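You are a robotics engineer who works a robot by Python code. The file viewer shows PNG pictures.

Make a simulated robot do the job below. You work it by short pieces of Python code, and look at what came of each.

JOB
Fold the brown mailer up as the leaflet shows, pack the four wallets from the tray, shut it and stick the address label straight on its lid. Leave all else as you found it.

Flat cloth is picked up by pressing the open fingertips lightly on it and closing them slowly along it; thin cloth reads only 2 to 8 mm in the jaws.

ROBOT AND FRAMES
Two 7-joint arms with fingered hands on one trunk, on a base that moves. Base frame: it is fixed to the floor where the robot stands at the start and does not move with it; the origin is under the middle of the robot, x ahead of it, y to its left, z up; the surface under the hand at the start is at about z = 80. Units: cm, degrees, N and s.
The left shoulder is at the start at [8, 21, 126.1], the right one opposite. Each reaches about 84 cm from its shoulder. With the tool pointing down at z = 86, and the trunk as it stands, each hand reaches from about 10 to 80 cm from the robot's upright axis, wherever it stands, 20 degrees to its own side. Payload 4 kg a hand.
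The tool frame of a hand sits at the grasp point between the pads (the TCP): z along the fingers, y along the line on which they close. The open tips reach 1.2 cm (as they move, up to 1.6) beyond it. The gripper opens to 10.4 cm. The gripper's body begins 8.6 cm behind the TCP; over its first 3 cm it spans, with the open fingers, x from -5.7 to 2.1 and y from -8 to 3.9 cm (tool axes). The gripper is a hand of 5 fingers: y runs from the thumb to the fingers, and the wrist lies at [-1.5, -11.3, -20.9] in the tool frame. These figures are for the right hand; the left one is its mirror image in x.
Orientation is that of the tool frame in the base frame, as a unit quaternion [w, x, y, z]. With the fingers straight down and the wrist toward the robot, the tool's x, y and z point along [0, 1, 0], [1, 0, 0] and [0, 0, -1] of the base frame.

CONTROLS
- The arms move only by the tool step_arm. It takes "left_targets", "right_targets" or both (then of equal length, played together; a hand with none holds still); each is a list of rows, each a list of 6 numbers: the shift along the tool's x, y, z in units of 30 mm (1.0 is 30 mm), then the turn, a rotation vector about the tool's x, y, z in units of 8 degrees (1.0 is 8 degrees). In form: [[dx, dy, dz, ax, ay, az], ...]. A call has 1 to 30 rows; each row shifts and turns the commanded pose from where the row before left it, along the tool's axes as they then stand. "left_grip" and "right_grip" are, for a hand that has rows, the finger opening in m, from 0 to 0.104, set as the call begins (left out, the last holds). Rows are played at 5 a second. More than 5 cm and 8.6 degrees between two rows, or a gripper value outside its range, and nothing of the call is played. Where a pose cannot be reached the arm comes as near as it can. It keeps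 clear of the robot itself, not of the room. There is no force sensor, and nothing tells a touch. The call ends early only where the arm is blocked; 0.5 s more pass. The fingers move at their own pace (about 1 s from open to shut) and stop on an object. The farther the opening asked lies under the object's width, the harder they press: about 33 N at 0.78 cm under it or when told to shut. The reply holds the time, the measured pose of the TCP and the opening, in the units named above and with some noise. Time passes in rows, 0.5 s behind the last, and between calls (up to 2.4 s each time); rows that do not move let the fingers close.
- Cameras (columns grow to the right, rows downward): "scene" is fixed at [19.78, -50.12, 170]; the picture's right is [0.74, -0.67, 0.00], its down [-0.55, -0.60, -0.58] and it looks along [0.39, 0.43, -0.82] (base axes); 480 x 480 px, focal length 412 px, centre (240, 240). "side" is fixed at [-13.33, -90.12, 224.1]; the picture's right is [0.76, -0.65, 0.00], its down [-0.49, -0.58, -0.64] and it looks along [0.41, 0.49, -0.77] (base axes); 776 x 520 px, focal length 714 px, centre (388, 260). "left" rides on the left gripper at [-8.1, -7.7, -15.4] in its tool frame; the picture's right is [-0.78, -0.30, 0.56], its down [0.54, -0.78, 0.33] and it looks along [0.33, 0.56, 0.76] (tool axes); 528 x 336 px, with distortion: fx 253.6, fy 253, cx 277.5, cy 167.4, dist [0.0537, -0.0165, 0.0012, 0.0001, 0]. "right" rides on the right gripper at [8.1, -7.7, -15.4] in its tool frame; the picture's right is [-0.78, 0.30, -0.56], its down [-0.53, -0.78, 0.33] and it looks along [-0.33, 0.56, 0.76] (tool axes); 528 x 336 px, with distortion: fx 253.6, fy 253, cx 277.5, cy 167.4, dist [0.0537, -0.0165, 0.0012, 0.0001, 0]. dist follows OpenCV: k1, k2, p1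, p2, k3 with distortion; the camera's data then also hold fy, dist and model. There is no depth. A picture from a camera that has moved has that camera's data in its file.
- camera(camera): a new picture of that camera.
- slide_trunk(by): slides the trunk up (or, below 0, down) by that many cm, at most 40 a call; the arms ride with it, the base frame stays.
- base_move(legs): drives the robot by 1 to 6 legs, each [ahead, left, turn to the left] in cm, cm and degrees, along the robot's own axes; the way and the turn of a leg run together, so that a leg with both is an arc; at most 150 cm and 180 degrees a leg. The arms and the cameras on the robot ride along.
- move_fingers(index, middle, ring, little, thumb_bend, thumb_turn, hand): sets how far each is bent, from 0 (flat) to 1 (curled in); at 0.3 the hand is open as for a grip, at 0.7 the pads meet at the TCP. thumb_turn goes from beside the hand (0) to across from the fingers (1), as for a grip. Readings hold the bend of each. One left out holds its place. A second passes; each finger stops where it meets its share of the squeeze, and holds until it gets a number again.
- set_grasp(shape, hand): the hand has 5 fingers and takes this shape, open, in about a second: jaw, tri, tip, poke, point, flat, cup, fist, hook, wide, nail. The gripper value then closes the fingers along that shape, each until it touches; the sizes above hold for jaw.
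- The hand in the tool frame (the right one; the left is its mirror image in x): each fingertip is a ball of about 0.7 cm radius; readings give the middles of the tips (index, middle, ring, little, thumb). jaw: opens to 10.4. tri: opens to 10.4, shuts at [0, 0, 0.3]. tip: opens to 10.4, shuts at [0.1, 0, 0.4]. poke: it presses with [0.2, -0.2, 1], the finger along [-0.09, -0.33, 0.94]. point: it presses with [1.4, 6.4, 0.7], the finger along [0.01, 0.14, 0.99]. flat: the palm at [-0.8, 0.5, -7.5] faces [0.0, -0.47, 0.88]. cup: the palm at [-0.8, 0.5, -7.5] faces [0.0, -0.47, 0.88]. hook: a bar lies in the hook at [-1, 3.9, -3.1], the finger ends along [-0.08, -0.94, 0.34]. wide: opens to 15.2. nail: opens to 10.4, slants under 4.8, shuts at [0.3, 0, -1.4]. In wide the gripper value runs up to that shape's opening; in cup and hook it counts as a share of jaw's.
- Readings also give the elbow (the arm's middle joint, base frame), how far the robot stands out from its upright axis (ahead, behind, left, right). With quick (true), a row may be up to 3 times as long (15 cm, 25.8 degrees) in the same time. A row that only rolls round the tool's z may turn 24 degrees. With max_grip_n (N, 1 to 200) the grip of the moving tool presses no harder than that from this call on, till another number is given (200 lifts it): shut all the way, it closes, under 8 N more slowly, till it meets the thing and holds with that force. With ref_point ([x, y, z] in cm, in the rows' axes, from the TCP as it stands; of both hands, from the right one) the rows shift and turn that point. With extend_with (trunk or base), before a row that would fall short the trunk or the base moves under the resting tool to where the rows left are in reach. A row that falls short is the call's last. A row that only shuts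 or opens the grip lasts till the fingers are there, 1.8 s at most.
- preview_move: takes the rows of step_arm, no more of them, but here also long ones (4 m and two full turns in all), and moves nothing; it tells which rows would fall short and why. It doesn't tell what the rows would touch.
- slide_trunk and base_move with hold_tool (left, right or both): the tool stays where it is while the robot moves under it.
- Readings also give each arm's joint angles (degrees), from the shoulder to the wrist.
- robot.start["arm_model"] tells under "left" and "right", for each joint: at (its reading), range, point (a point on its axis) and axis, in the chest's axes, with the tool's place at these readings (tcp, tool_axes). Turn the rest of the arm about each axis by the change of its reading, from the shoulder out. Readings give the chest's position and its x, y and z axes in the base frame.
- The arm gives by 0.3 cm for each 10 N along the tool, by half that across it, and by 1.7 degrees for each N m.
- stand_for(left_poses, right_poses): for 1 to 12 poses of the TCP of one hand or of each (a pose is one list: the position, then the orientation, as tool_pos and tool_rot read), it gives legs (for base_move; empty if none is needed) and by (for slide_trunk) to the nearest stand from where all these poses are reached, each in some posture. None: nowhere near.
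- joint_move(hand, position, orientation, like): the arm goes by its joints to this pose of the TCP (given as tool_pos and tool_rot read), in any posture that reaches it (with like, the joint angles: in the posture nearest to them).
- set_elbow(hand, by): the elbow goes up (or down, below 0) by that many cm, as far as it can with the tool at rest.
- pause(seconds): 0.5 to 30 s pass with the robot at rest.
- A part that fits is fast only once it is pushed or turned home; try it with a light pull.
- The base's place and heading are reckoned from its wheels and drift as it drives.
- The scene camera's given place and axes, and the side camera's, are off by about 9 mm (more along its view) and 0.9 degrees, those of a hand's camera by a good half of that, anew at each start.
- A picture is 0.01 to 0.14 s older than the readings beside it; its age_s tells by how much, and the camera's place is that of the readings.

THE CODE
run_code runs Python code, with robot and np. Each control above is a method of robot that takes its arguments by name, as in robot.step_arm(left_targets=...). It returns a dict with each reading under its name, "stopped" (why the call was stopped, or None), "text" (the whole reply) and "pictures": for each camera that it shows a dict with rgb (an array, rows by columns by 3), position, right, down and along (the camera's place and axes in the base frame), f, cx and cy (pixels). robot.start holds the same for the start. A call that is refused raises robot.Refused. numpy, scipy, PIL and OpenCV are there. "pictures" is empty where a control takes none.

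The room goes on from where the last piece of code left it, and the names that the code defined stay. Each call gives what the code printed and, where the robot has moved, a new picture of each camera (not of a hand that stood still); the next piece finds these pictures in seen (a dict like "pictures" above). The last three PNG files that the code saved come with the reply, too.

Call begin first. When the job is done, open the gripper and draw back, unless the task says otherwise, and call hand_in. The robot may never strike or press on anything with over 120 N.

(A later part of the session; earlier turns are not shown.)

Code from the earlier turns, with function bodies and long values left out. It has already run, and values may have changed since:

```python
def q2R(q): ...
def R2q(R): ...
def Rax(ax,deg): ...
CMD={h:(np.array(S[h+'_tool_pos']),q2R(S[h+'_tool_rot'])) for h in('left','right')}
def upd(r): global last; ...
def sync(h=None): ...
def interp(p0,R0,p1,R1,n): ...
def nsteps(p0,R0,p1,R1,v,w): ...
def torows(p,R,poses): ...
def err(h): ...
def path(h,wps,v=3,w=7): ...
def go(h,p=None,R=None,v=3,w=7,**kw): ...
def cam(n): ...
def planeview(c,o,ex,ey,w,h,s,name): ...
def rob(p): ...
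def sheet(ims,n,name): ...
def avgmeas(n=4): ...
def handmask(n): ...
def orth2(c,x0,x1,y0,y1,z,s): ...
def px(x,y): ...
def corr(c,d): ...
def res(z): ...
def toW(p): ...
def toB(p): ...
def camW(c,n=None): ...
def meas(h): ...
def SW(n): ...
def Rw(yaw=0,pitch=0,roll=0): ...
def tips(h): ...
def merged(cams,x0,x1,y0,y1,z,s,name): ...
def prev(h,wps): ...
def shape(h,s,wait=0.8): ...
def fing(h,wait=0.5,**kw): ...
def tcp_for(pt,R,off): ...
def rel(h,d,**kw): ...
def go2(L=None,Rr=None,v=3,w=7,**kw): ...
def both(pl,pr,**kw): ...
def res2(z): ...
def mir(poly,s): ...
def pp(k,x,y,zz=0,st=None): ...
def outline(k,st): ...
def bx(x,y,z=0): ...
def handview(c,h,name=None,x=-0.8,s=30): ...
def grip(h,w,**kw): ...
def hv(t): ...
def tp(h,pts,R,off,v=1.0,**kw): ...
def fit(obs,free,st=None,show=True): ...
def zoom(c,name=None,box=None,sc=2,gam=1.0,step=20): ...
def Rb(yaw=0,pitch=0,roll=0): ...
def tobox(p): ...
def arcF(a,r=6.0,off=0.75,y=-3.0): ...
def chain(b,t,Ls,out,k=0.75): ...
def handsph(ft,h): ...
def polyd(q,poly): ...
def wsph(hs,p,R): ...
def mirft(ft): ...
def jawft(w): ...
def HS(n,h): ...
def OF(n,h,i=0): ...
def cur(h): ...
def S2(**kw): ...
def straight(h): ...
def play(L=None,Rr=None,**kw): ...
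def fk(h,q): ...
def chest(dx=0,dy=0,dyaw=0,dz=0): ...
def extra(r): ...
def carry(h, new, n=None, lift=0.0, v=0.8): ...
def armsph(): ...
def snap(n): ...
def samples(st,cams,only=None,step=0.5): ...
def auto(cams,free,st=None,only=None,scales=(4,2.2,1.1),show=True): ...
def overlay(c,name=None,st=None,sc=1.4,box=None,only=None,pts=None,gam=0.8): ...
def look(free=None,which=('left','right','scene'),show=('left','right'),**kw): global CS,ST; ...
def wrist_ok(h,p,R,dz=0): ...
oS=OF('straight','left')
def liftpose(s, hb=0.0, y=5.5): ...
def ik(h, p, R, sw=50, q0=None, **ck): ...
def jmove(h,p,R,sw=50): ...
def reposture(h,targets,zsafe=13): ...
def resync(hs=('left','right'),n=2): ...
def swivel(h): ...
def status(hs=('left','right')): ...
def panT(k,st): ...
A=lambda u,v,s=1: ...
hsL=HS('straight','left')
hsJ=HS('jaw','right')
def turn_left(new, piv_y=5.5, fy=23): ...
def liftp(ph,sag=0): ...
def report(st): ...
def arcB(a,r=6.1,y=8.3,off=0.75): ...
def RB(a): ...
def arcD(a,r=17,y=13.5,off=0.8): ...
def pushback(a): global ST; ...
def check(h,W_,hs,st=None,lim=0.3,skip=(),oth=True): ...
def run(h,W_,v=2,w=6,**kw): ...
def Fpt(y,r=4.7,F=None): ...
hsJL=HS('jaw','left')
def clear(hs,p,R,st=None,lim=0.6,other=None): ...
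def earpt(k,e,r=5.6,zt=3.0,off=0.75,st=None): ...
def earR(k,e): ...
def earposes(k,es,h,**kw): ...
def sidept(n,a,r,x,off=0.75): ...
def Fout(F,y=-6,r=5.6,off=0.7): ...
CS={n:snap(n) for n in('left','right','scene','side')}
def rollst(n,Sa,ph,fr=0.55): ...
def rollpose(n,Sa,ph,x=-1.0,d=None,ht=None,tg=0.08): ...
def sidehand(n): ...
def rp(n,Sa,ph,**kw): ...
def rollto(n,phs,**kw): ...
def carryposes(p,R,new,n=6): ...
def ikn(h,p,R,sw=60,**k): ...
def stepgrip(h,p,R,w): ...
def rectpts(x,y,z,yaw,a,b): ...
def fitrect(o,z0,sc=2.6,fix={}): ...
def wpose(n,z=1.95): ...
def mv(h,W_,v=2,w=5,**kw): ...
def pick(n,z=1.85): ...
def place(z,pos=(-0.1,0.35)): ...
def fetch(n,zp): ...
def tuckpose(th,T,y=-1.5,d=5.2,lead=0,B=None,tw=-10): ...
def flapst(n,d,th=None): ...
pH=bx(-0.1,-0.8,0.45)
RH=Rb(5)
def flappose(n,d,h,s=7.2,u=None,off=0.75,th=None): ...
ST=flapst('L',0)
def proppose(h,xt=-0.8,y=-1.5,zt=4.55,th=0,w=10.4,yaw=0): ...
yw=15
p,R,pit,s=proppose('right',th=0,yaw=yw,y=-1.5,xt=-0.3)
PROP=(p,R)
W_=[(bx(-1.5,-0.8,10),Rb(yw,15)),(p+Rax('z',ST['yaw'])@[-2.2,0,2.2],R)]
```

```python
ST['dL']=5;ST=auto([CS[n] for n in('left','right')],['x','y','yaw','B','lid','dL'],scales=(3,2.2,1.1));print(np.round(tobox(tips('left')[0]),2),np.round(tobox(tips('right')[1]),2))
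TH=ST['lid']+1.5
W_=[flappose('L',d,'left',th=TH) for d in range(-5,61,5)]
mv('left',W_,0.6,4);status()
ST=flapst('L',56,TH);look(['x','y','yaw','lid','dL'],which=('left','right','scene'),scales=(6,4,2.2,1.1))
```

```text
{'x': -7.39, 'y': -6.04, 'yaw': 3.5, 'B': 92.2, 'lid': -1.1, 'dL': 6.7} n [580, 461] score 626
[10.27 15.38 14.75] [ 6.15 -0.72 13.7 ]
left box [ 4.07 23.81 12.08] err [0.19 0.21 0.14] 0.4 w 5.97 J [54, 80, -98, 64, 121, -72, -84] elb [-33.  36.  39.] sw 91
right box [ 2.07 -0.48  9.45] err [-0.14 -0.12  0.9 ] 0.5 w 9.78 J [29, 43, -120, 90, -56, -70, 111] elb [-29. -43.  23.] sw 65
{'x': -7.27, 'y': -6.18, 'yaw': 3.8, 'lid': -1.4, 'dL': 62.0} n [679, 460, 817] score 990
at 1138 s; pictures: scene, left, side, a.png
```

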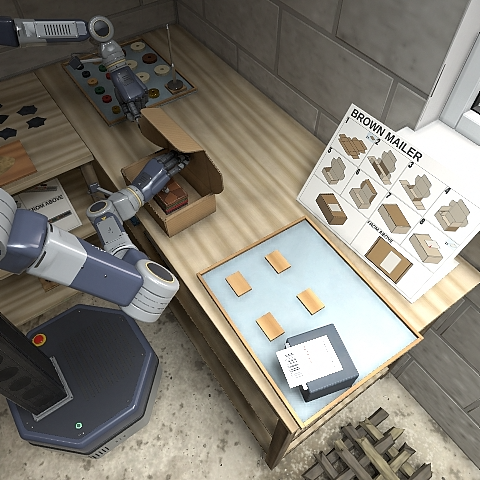

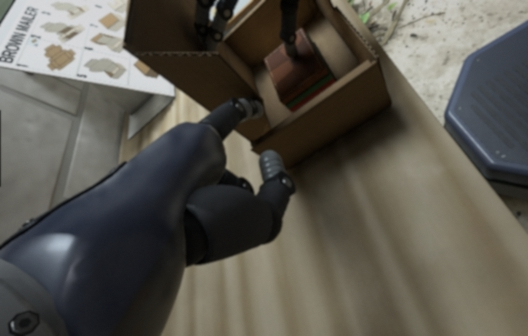

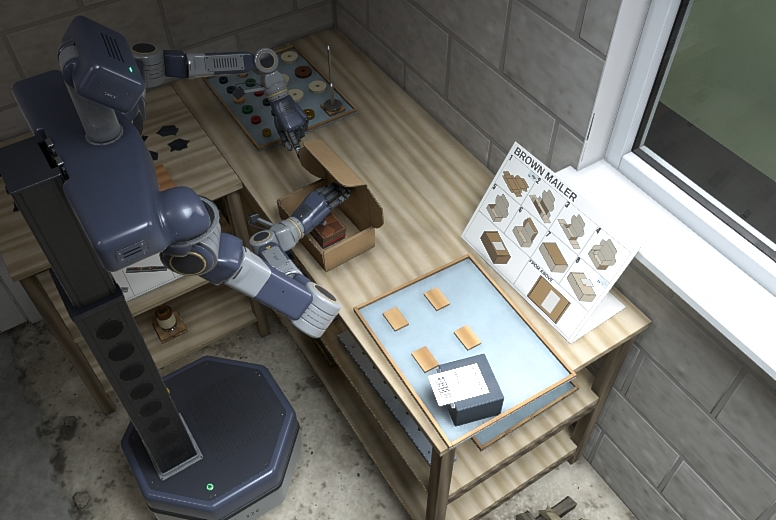

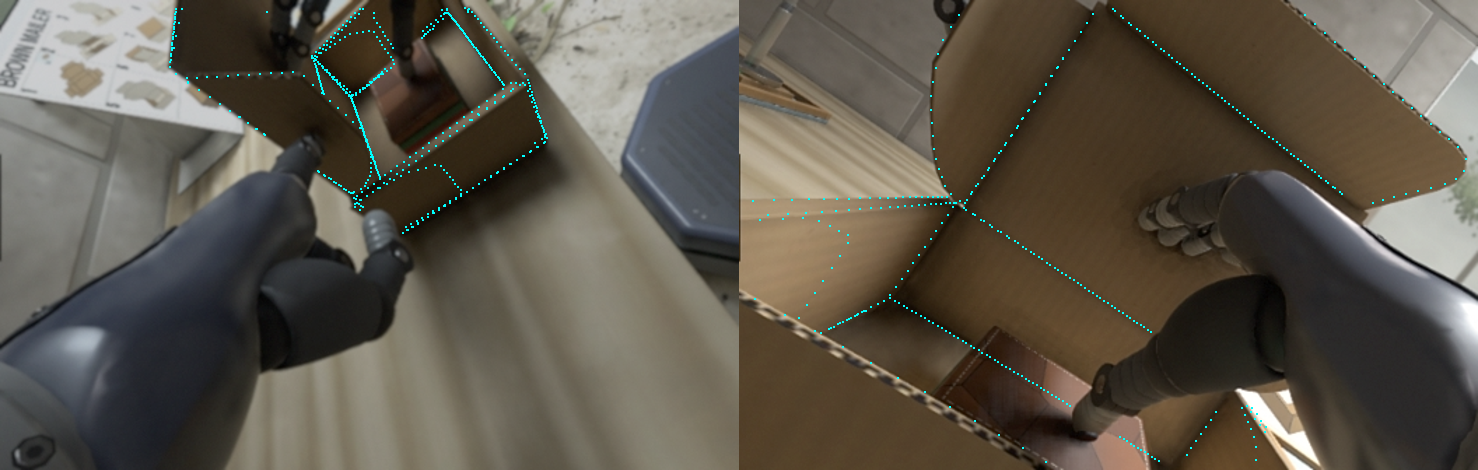

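```python
TH=ST['lid']
def fp(n,d,h,TH): return flappose(n,d,h,th=TH+np.interp(d,[60,95,130],[0.5,0,-7]),u=np.interp(d,[60,90,130],[5.0,4.5,4.4]))
mv('left',[fp('L',d,'left',TH) for d in range(65,111,5)],0.5,4);status();print(np.round(tobox(tips('left')[0]),2))
ST=flapst('L',108,TH-2);look(['x','y','yaw','B','lid','dL'],which=('left','right','scene'),scales=(6,4,2.2,1.1))
```

```text
left box [ 2.8  19.55 12.51] err [ 0.2  -0.05  0.21] 0.3 w 4.18 J [57, 81, -100, 77, 118, -60, -69] elb [-34.  37.  39.] sw 92
right box [ 1.96 -0.34  9.43] err [-0.14 -0.12  0.88] 0.6 w 9.78 J [29, 43, -120, 90, -56, -70, 111] elb [-29. -43.  23.] sw 65
[ 3.43 11.07 13.94]
{'x': -7.34, 'y': -6.1, 'yaw': 4.0, 'B': 91.6, 'lid': -2.2, 'dL': 103.5} n [663, 476, 817] score 1004
at 1144 s; pictures: scene, left, side, a.png
```

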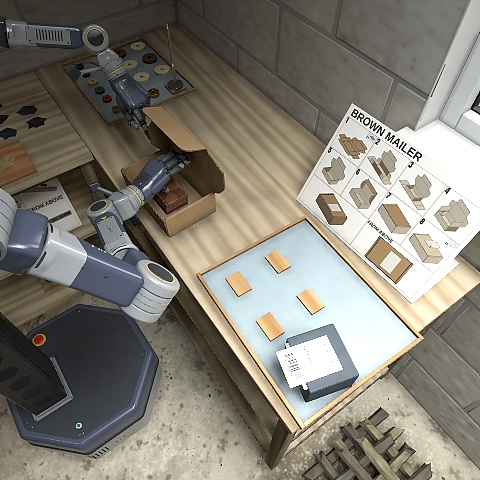

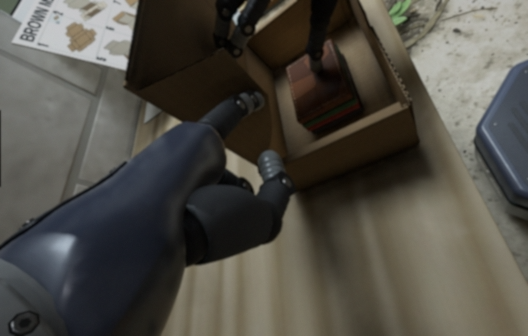

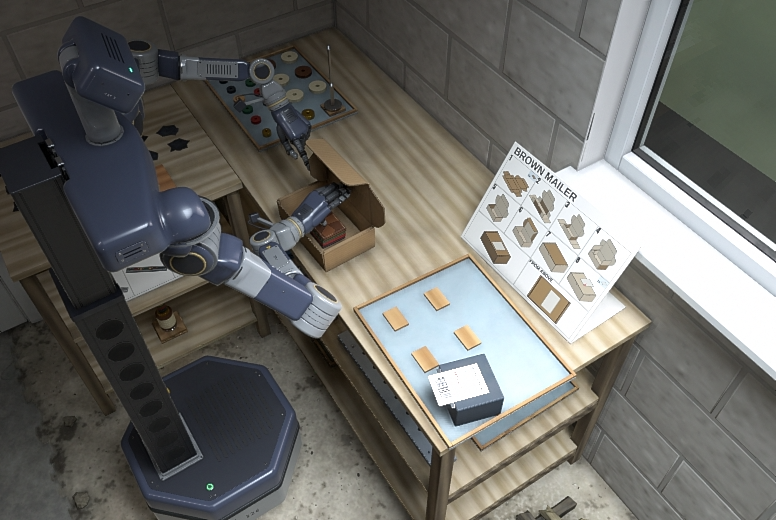

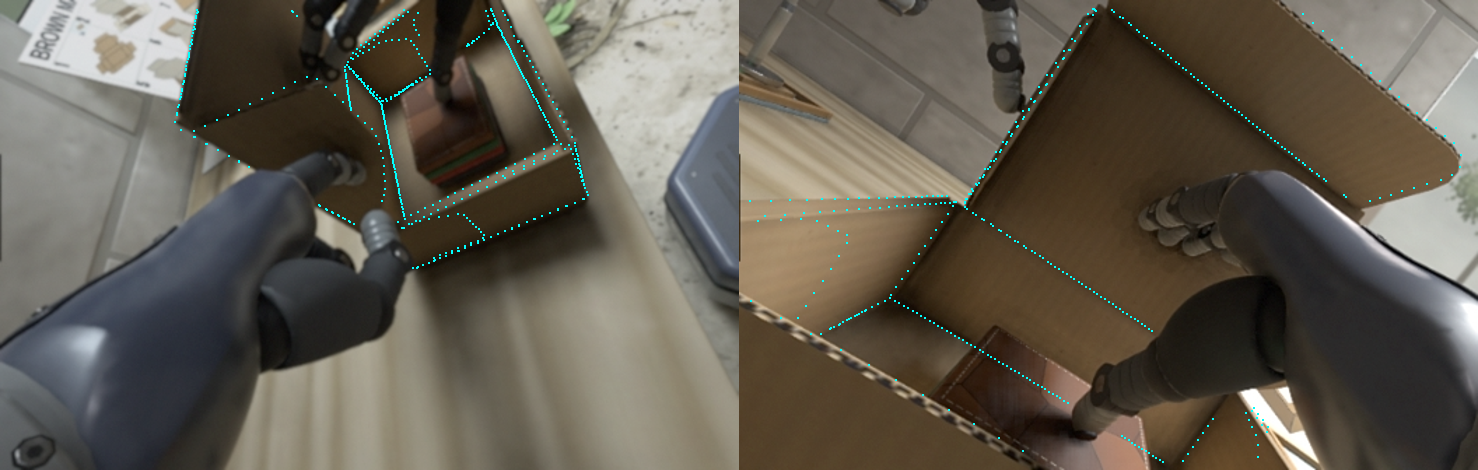

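```python
def fp(n,d,h,TH): return flappose(n,d,h,th=TH+np.interp(d,[60,95,140],[0.5,0,-8]),u=np.interp(d,[60,90,140],[5.0,4.5,4.3]))
mv('left',[fp('L',d,'left',TH) for d in(114,118,122,126)],0.4,4);print(np.round(tobox(tips('left')[0]),2),err('left'))
ST['dL']=118;ST['lid']=-5;look(['B','lid','dL'],which=('left','right','scene'),scales=(6,4,2.2,1.1))
```

```text
[ 4.36  8.29 15.66] (array([ 0.27,  0.13, -0.  ]), 0.2)
{'B': 86.0, 'lid': -4.1, 'dL': 123.9} n [676, 461, 855] score 1025
at 1147 s; pictures: scene, left, side, a.png
```

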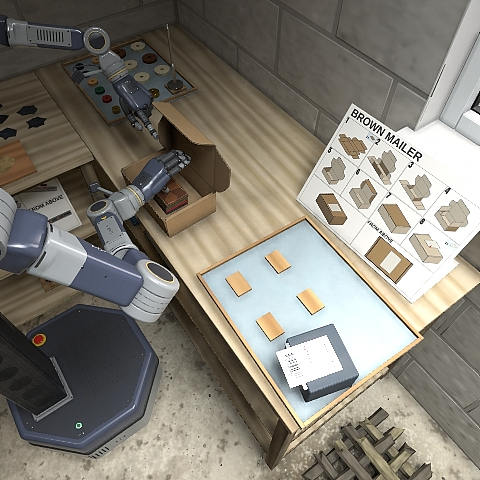

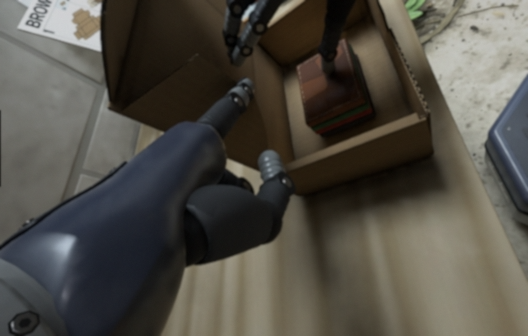

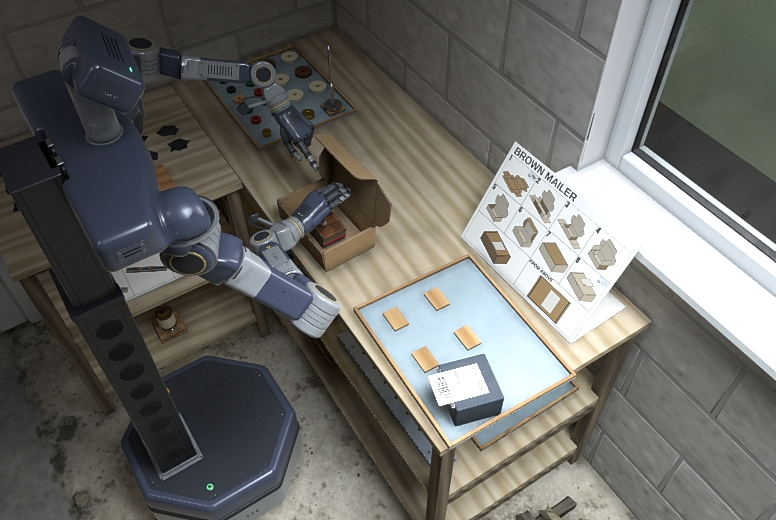

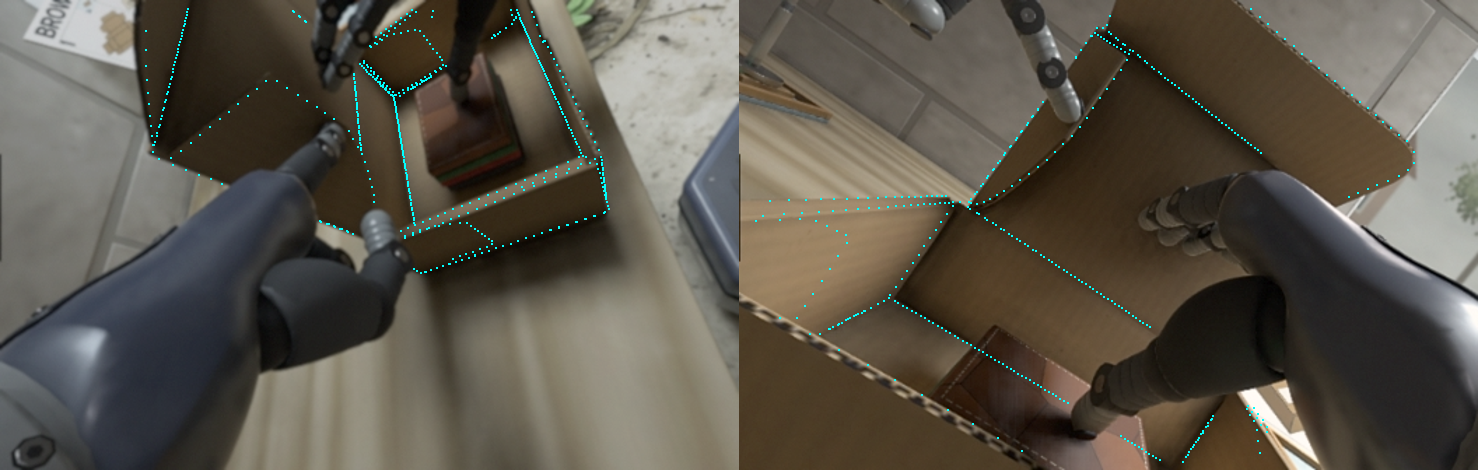

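```python
mv('left',[fp('L',d,'left',TH) for d in range(120,59,-10)],0.7,4)
ST['dL']=86;ST['lid']=-2;ST['B']=90;look(['x','y','yaw','B','lid','dL'],which=('left','right','scene'),scales=(4,2.2,1.1),show=())
r=[auto([CS[n]],['dL'],scales=(2.2,1.1)) for n in('left','right')]
sheet([overlay(CS['left'],box=(100,0,400,220),sc=2.8,gam=0.55),overlay(CS['right'],box=(60,0,360,220),sc=2.8,gam=0.6)],2,'a.png')
```

```text
{'x': -7.53, 'y': -6.1, 'yaw': 3.9, 'B': 82.5, 'lid': -9.2, 'dL': 105.7} n [750, 494, 880] score 1053
{'dL': 131.6} n [754] score 493
{'dL': 105.9} n [491] score 276
at 1153 s; pictures: scene, left, side, a.png
```

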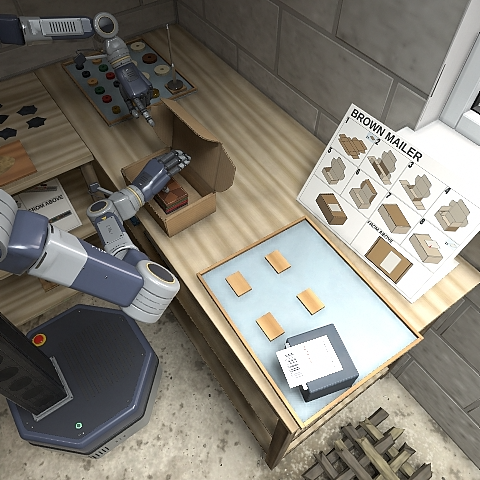

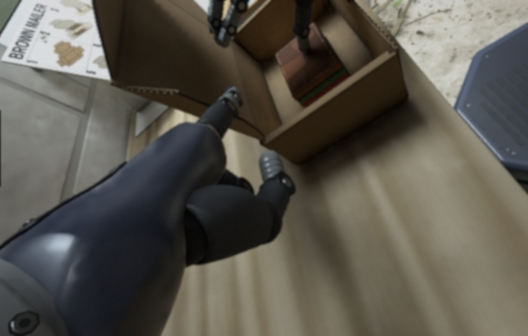

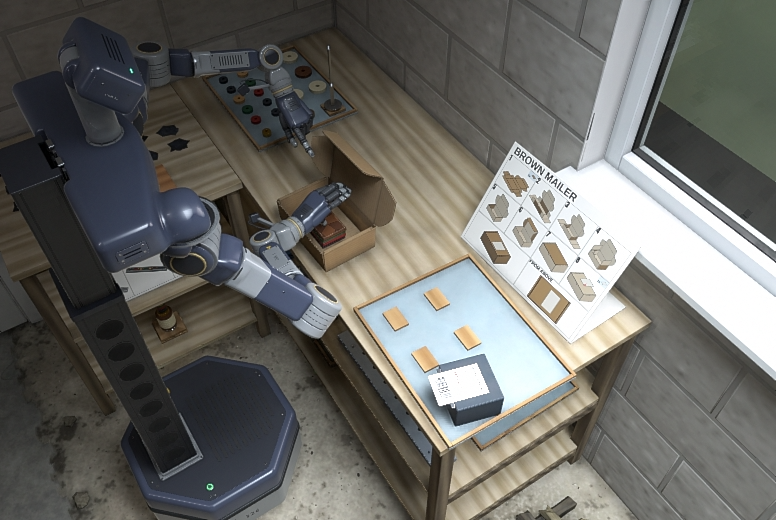

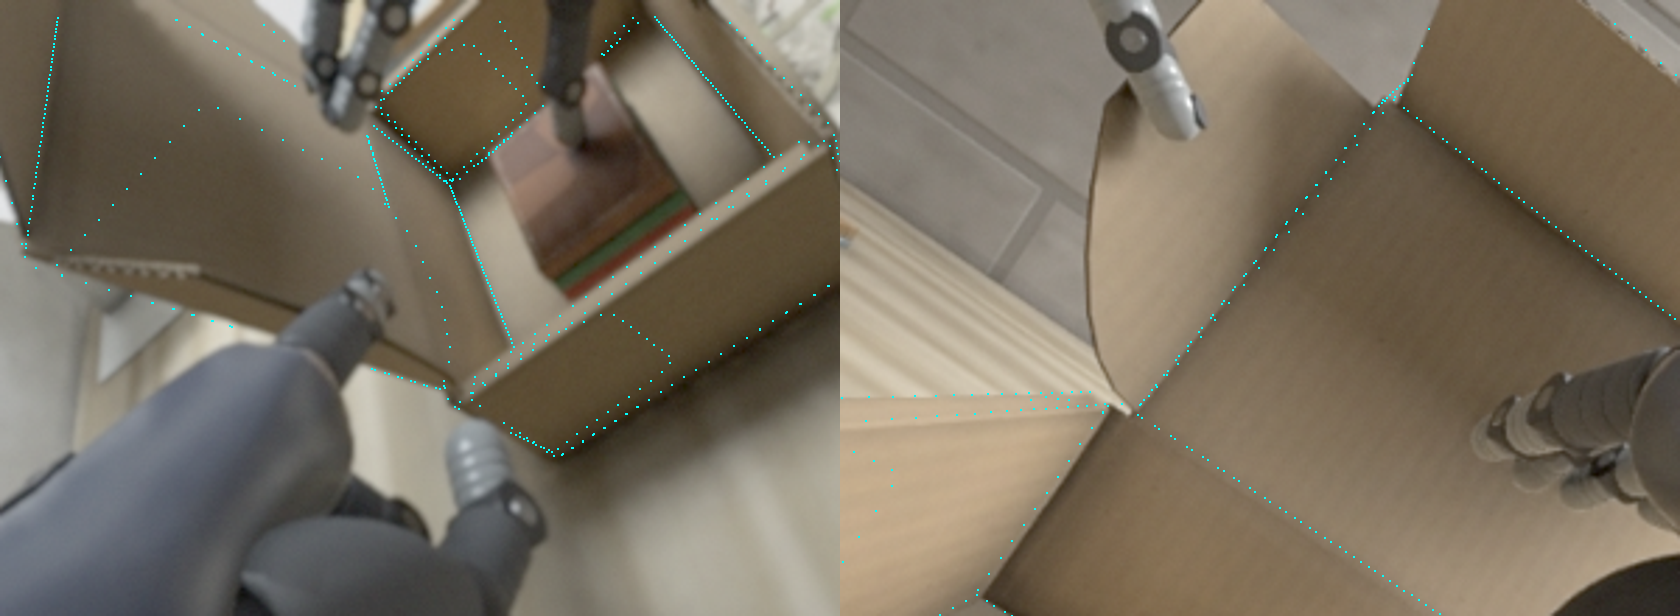

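```python
R=CMD['left'][1];print(np.round(tobox(tips('left')[0]),2))
tp('left',[bx(2.5,12.8,14.8),bx(0.5,12.3,14.8),bx(-1.2,12.5,15)],R,oS,v=0.5);robot.pause(seconds=0.5)
tp('left',[bx(-1.5,19,16)],R,oS,v=1.5)
ST.update(dL=80,lid=-3,B=86);look(['x','y','yaw','B','lid','dL'],which=('left','right','scene'),scales=(6,4,2.2,1.1),show=())
r=[auto([CS[n]],['dL'],scales=(2.2,1.1)) for n in('left','right')]
sheet([overlay(CS['left'],box=(60,0,360,220),sc=2.8,gam=0.55),overlay(CS['right'],box=(60,0,360,220),sc=2.8,gam=0.6)],2,'a.png');status()
```

```text
[ 5.83 13.51 15.48]
{'x': -7.57, 'y': -6.27, 'yaw': 3.4, 'B': 82.0, 'lid': -0.6, 'dL': 104.9} n [783, 489, 866] score 1043
{'dL': 125.7} n [790] score 519
{'dL': 105.1} n [487] score 260
left box [-0.75 29.18 13.62] err [0.08 0.32 0.12] 0.3 w 5.11 J [67, 82, -98, 73, 123, -75, -87] elb [-39.  39.  40.] sw 92
right box [ 2.23 -0.23  9.29] err [-0.18 -0.1   0.74] 0.5 w 9.82 J [29, 43, -120, 90, -56, -70, 111] elb [-29. -43.  22.] sw 65
at 1161 s; pictures: scene, left, side, a.png
```

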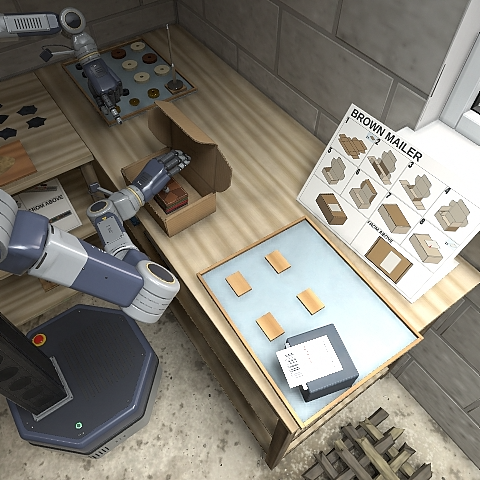

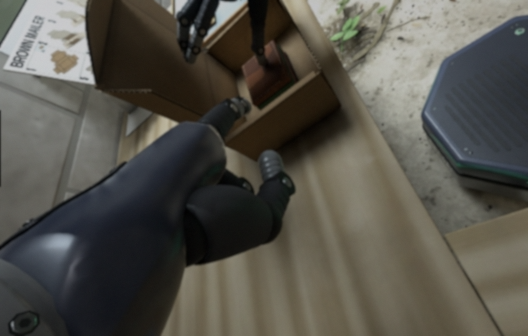

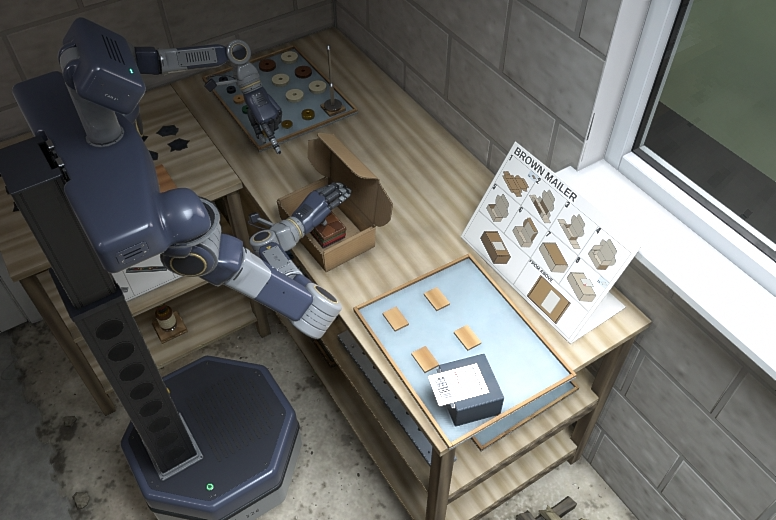

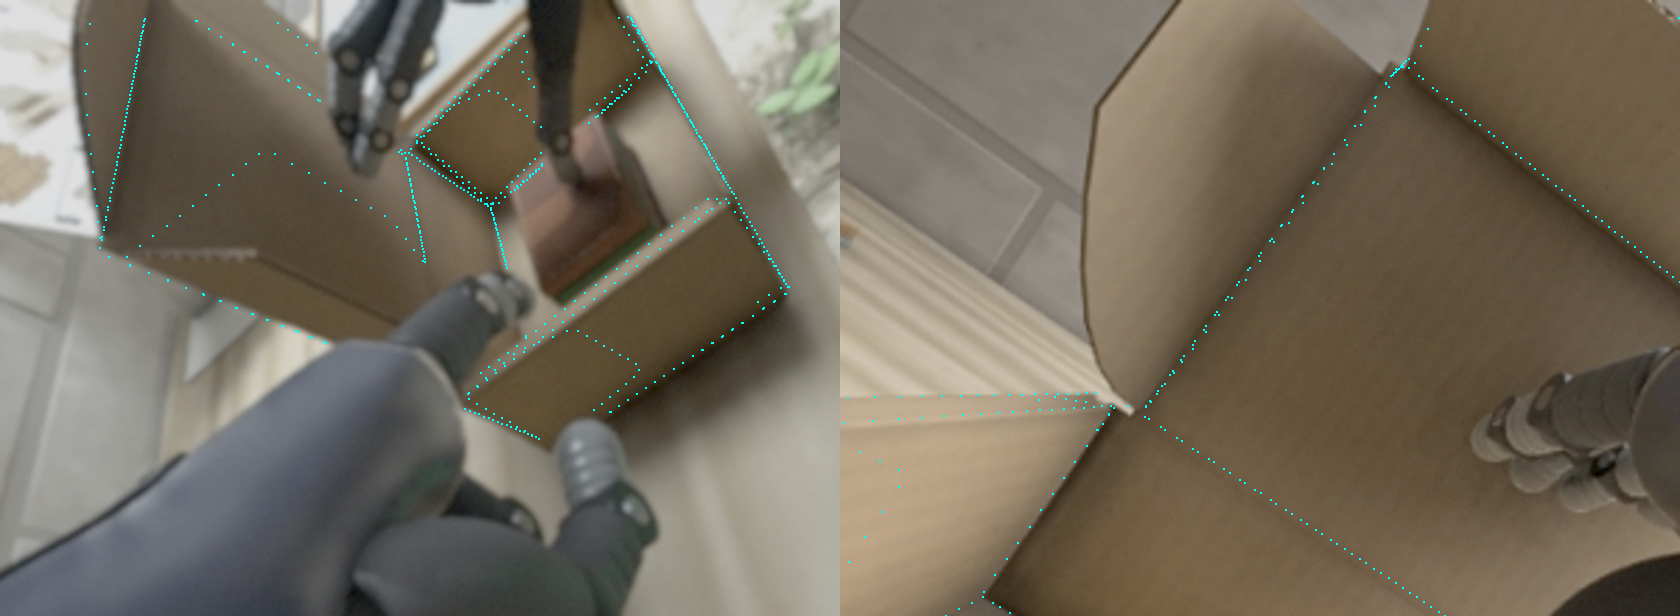

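```python
f=fit([(CS['right'],'dL',(21.8,17.05,0),(152.1,38.2)),(CS['left'],'dL',(26.9,17.05,0),(151.8,91.1))],['dL'],S2(dL=65))
ST=auto([CS[n] for n in('left','right')],['B','lid','dL'],f,scales=(2,1.1))
sheet([overlay(CS['left'],box=(60,0,360,220),sc=2.8,gam=0.55),overlay(CS['right'],box=(0,0,300,260),sc=2.8,gam=0.6)],2,'a.png')
```

```text
{'dL': np.float64(53.33)} rms 4.66
{'B': 82.3, 'lid': -1.5, 'dL': 42.1} n [782, 476] score 784
at 1161 s; pictures: a.png
```

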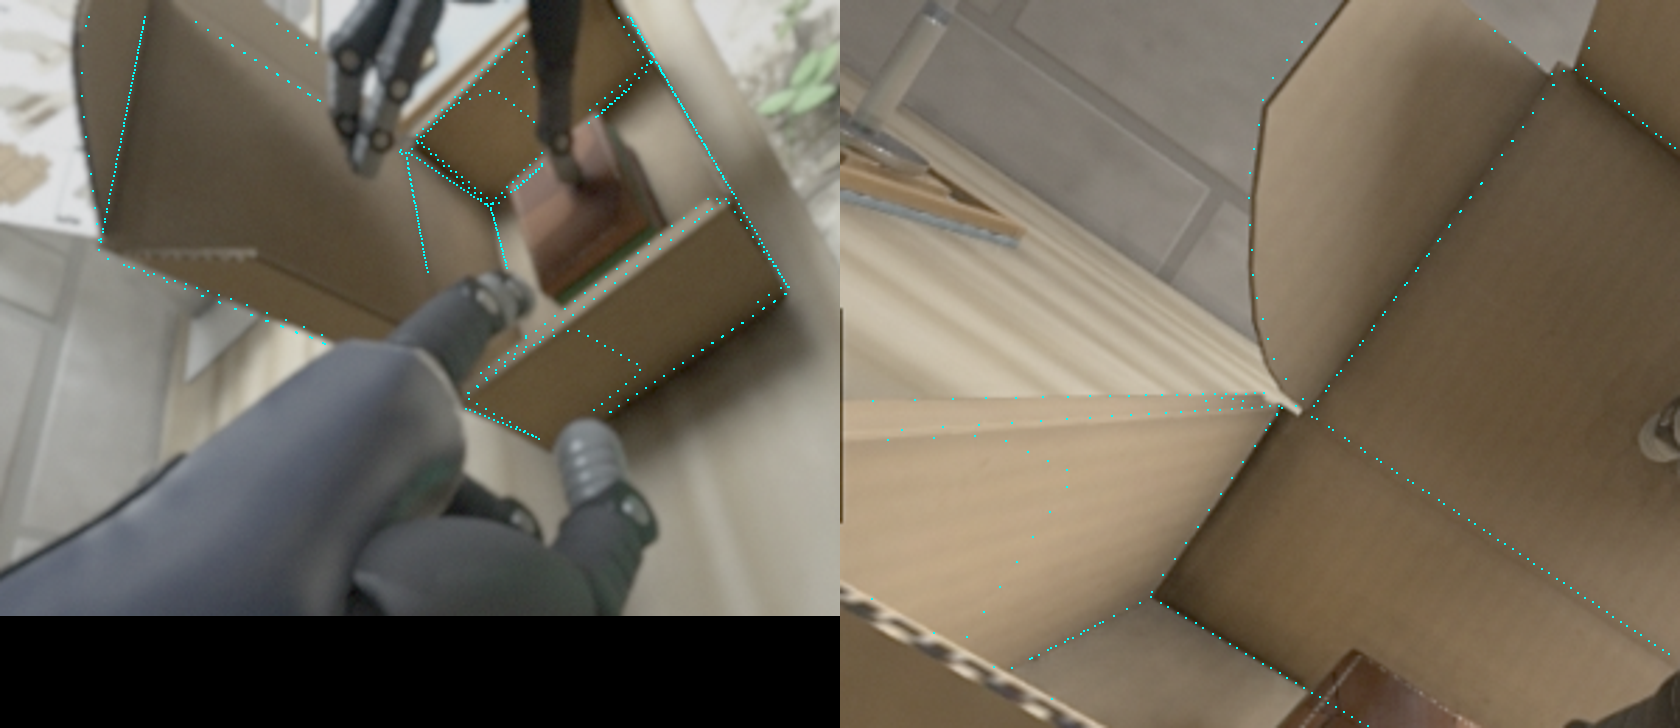

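```python
def fp2(n,d,h,B,th,u,s=7.4,off=0.75):
    sy=1 if n=='L' else -1
    R=Rb(sy*np.interp(d,[-15,0,60,135],[-89,-93,-88,-78]),0)
    return tcp_for(pp('d'+n,15+s,sy*(10.7+u),-off,S2(**{'d'+n:d,'B':B,'lid':th})),R,OF('straight',h)),R
ST['dL']=58
P0=fp2('L',30,'left',82.3,-1,4.8)
W_=[(tcp_for(bx(2,20,15.5),Rb(-82),oS),Rb(-82)),(tcp_for(bx(6.3,18,15),Rb(-87),oS),Rb(-87)),P0]
assert check('left',W_,hsL)==0
run('left',W_,1.2,4)
W_=[fp2('L',d,'left',np.interp(d,[35,70,100,126],[83,91,91,85.5]),np.interp(d,[35,100,126],[-1,-1,-4]),np.interp(d,[60,90,126],[4.8,4.4,4.3])) for d in list(range(35,121,5))+[124]]
mv('left',W_,0.5,4);print(np.round(tobox(tips('left')[0]),2),np.round(tobox(W_[-1][0]+W_[-1][1]@oS),2),err('left'))
ST.update(dL=120,B=86,lid=-4);look(['B','lid','dL'],which=('left','right','scene'),scales=(4,2.2,1.1),show=())
sheet([overlay(CS['left'],box=(60,0,360,220),sc=2.8,gam=0.55),overlay(CS['right'],box=(60,0,360,220),sc=2.8,gam=0.6)],2,'a.png')
```

```text
[ 5.83  9.23 15.56] [ 5.23  8.91 15.3 ] (array([0.04, 0.25, 0.12]), 0.3)
{'B': 82.9, 'lid': -5.7, 'dL': 122.4} n [681, 462, 869] score 928
at 1173 s; pictures: scene, left, side, a.png
```

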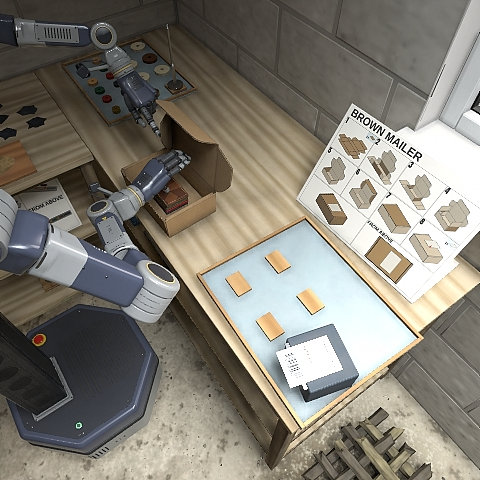

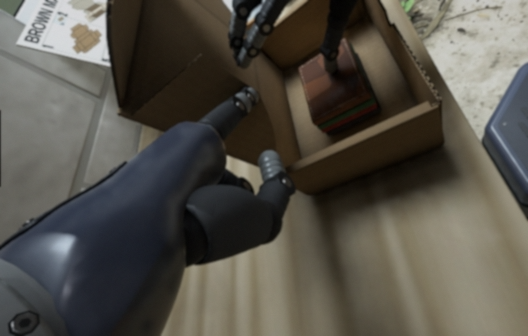

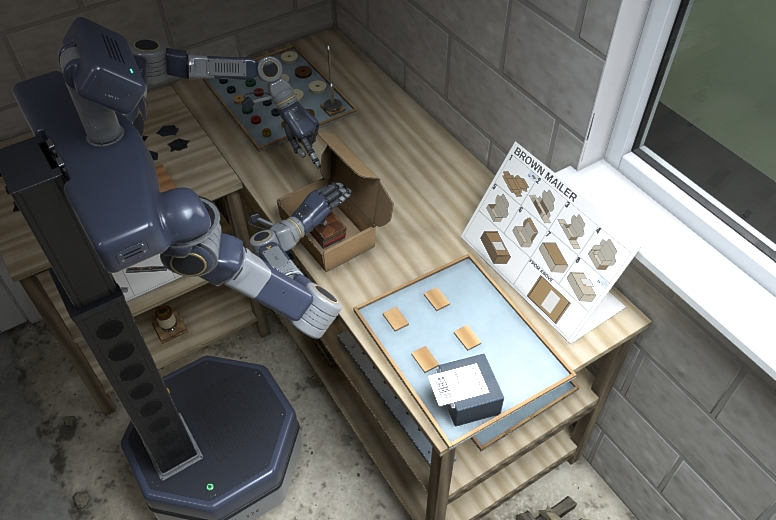

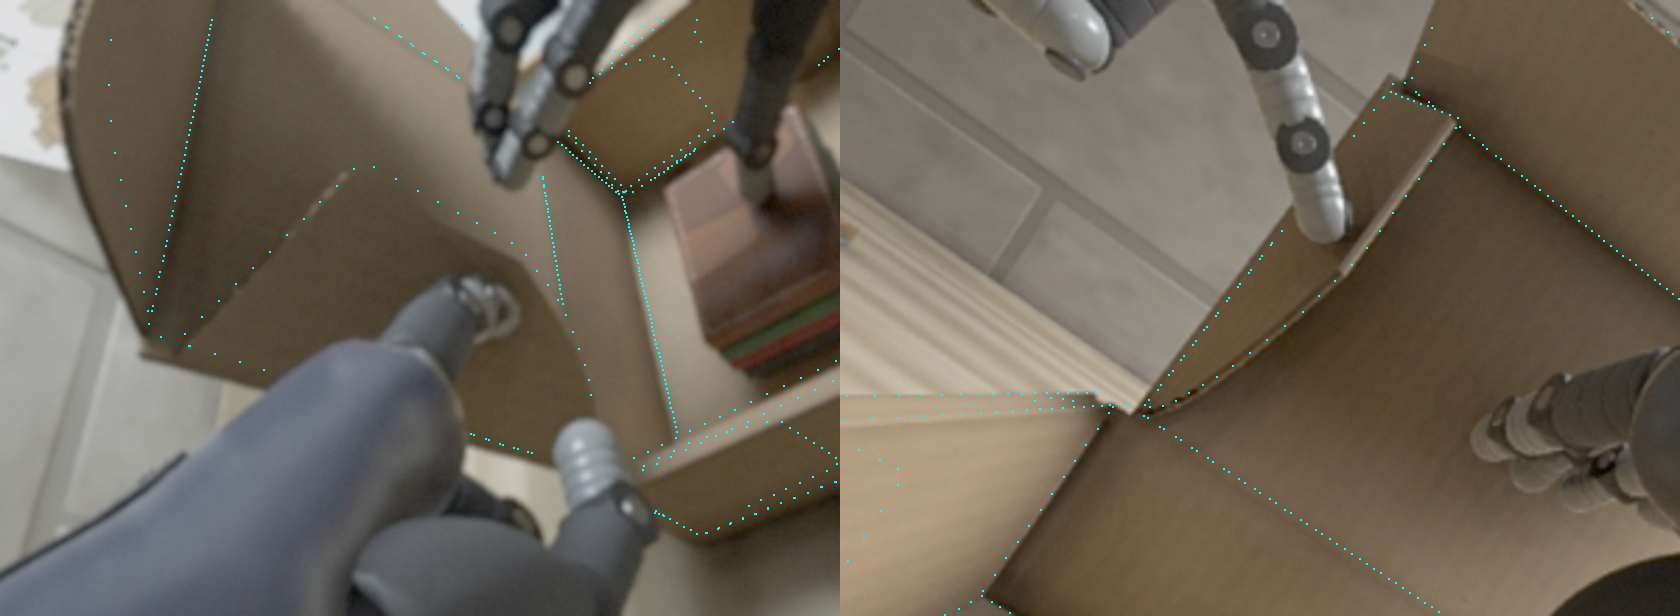

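```python
R=CMD['left'][1]
tp('left',[bx(5.3,11,15.2),bx(5.6,13,15.2),bx(5.8,16.5,15.2)],R,oS,v=0.5);robot.pause(seconds=0.5)
look(None,show=())
sheet([overlay(CS['left'],st=S2(dL=85),box=(60,0,360,220),sc=2.8,gam=0.55),overlay(CS['right'],st=S2(dL=85),box=(60,0,360,220),sc=2.8,gam=0.6)],2,'a.png')
```

```text
at 1180 s; pictures: scene, left, side, a.png
```

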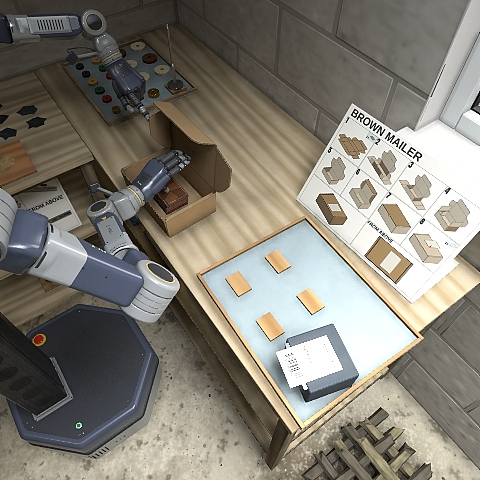

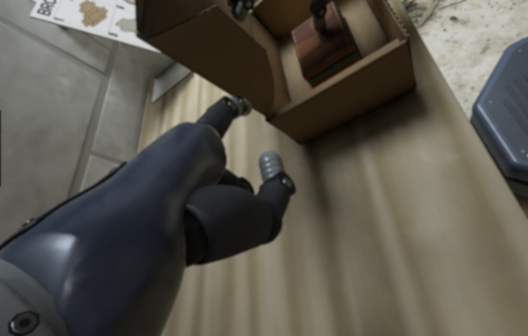

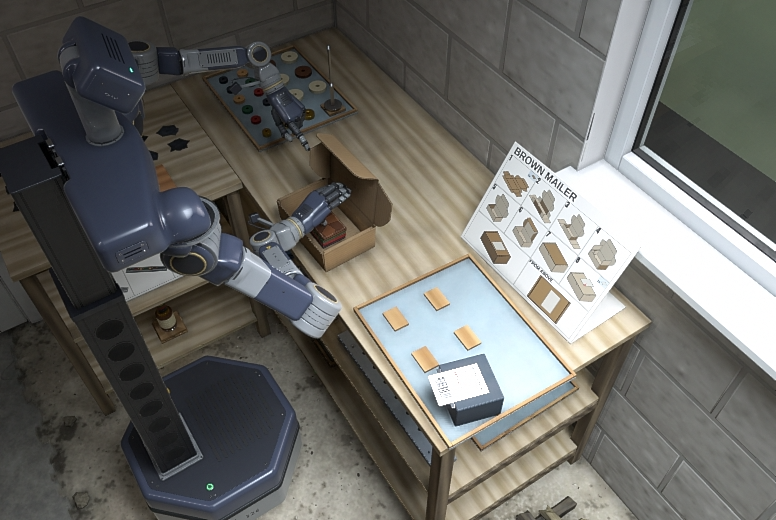

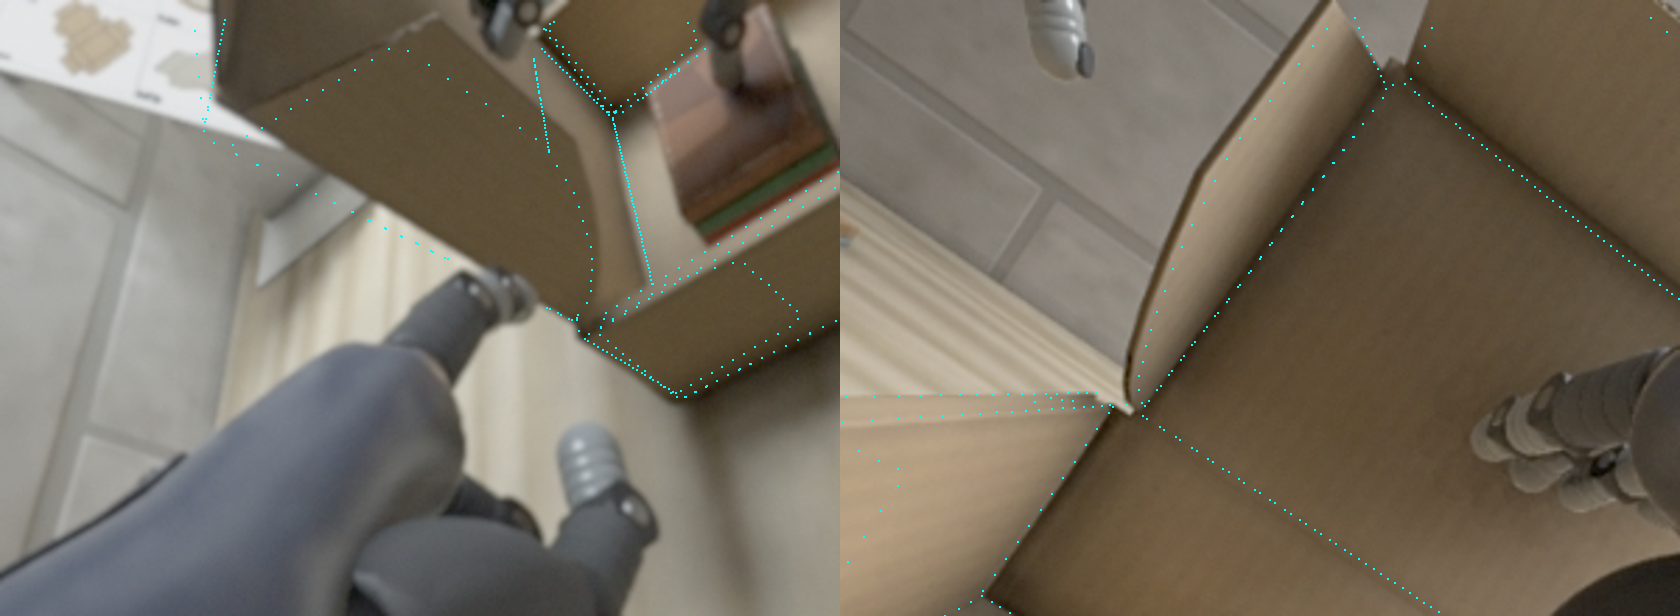

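```python
def Z(u,v,x0=60,y0=0,s=2.8,off=0): return (x0+(u-off)/s,y0+v/s)
oR_=[(CS['right'],'dL',(29.3,10.7,0),Z(1386,72,off=840)),(CS['right'],'dL',(21.8,17.05,0),Z(1197,175,off=840)),(CS['right'],'dL',(26.9,17.05,0),Z(1332,-2,off=840)),(CS['right'],'lid',(15,10.7,0),Z(1135,412,off=840))]
oL_=[(CS['left'],'dL',(29.3,10.7,0),Z(252,117)),(CS['left'],'dL',(21.8,17.05,0),Z(573,138)),(CS['left'],'dL',(26.9,17.05,0),Z(437,14)),(CS['left'],'lid',(15,10.7,0),Z(580,335))]
for o in(oR_,oL_,oR_+oL_): f=fit(o,['y','B','lid','dL'],S2(dL=85))
print(ST['y'])
```

```text
{'y': np.float64(-6.07), 'B': np.float64(77.21), 'lid': np.float64(8.41), 'dL': np.float64(86.07)} rms 1.91
{'y': np.float64(-5.93), 'B': np.float64(82.88), 'lid': np.float64(0.43), 'dL': np.float64(91.03)} rms 1.74
{'y': np.float64(-6.1), 'B': np.float64(80.77), 'lid': np.float64(3.76), 'dL': np.float64(87.59)} rms 2.68
-6.268599999999999
at 1180 s; pictures: none, as the robot has not moved
```

```python
ST.update(dL=88,B=82.5,lid=0,y=-6.1)
p,R=PROP
go('right',p+[0,0,1.0],R,v=0.6);resync(['right'])
W_=[(p+Rax('z',ST['yaw'])@[-2.5,0,2.5],R),(bx(-6,-8,16),Rb(30,30)),(bx(-6,-26,18),Rb(55,5))]
assert check('right',W_,hsJ)==0
run('right',W_,2,5);straight('right');resync()
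look(['x','y','yaw','B','lid','F'],which=('left','right','scene','side'),scales=(4,2.2,1.1),show=('right','scene'));status()
for yw in(-15,-25):
    p,R,pit,s=proppose('left',th=-2,yaw=yw,y=1.0,xt=-0.3,zt=5.2)
    W_=[(bx(-6,20,18),Rb(-55,10)),(bx(-7,6,17),Rb(yw-10,35)),(p+Rax('z',ST['yaw'])@[-2.5,0,2.5],R),(p+[0,0,0.8],R),(p,R)]
    print(yw,np.round(tobox(p),1),pit,round(s,1),ikn('left',p,R,60),check('left',W_[:1],hsL),check('left',W_[:4],hsJL),prev('left',W_)[:200])
```

```text
right hand would fall short: row 3 (row 3: the arm would meet the robot's body; short by 9.6 cm and 19.0 degrees; another posture of the arm reaches the last pose; with extend_with the robot looks for a place from which the rows are in reach)
Traceback (most recent call last):
  File "code171", line 6, in <module>
    assert check('right',W_,hsJ)==0
           ^^^^^^^^^^^^^^^^^^^^^^^^
AssertionError
at 1184 s; pictures: scene, right, side
```

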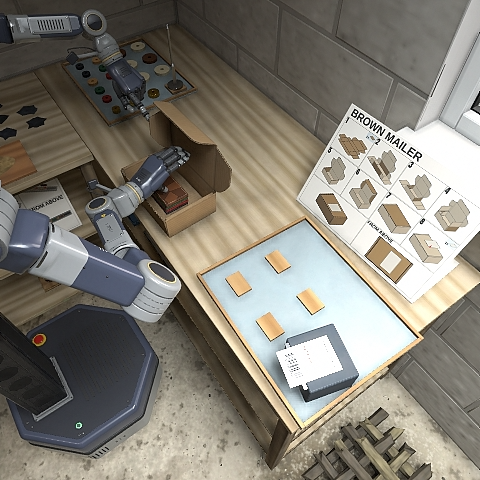

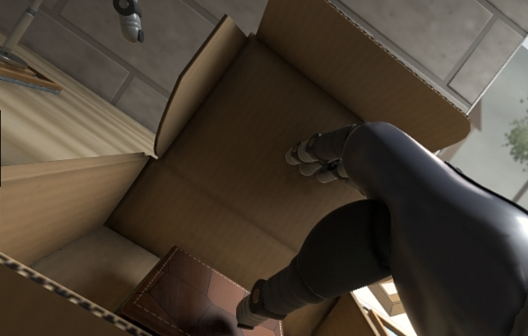

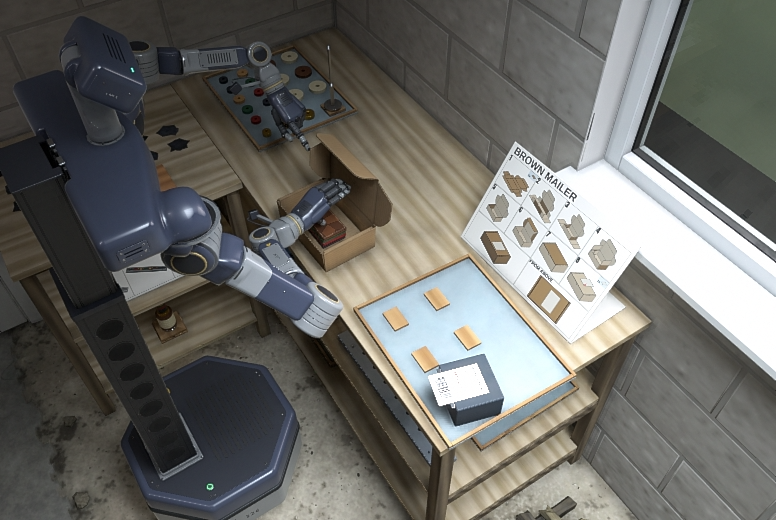

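```python
p,R=PROP
W_=[(p+Rax('z',ST['yaw'])@[-2.5,0,2.5],R),(bx(-3,-3,13),Rb(15,10)),(bx(-4,-12,15),Rb(35,0)),(bx(-4,-27,17),Rb(60,0))]
n=check('right',W_,hsJ);print(n)
if n==0:
    run('right',W_,2,5);straight('right');resync()
    look(['x','y','yaw','B','lid','F'],which=('left','right','scene','side'),scales=(4,2.2,1.1),show=('right','scene'));status()
    for yw in(-15,-25):
        p,R,pit,s=proppose('left',th=-2,yaw=yw,y=1.0,xt=-0.3,zt=5.2)
        W_=[(bx(-4,25,17),Rb(-60,0)),(bx(-4,12,16),Rb(-40,0)),(bx(-3,2,13.5),Rb(yw,12)),(p+Rax('z',ST['yaw'])@[-2.5,0,2.5],R),(p+[0,0,0.8],R),(p,R)]
        print(yw,np.round(tobox(p),1),pit,round(s,1),ikn('left',p,R,60),check('left',W_[:1],hsL),check('left',W_[:5],hsJL),prev('left',W_)[:200])
```

```text
0
{'x': -7.53, 'y': -6.29, 'yaw': 3.3, 'B': 84.3, 'lid': -1.8, 'F': 86.4} n [611, 683, 689, 766] score 1344
left box [ 5.18 26.44 12.81] err [0. 0. 0.] 0.1 w 5.02 J [58, 81, -98, 64, 122, -69, -80] elb [-34.  37.  39.] sw 92
right box [ -3.71 -27.03  16.69] err [0. 0. 0.] 0.0 w 5.08 J [72, 79, -93, 98, 103, -59, -43] elb [-39. -60.  38.] sw 84
  ! [-4.  13.4 16.1] ['dL:ring2 0.2']
  ! [-4. 12. 16.] ['dL:lit3 -0.0']
  ! [-3.9 10.6 15.6] ['dL:lit3 -0.5']
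  ! [-3.7  9.1 15.3] ['dL:lit3 0.3']
-15 [3.2 0.1 9.9] 49.5 6.9 ([50, 41, -123, 96, -62, -57, 107], 0.0, [-37.0, 28.0, 22.0]) 0 4 every row is in reach
  ! [-4.  13.4 16.1] ['dL:ring2 0.2']
  ! [-4. 12. 16.] ['dL:lit3 -0.0']
  ! [-3.9 10.6 15.6] ['dL:lit3 -0.3']
-25 [ 2.9 -0.5  9.9] 50.0 7.0 ([59, 41, -124, 96, -71, -40, 113], 0.0, [-39.0, 29.0, 22.0]) 0 3 every row is in reach
at 1195 s; pictures: scene, right, side, a.png
```

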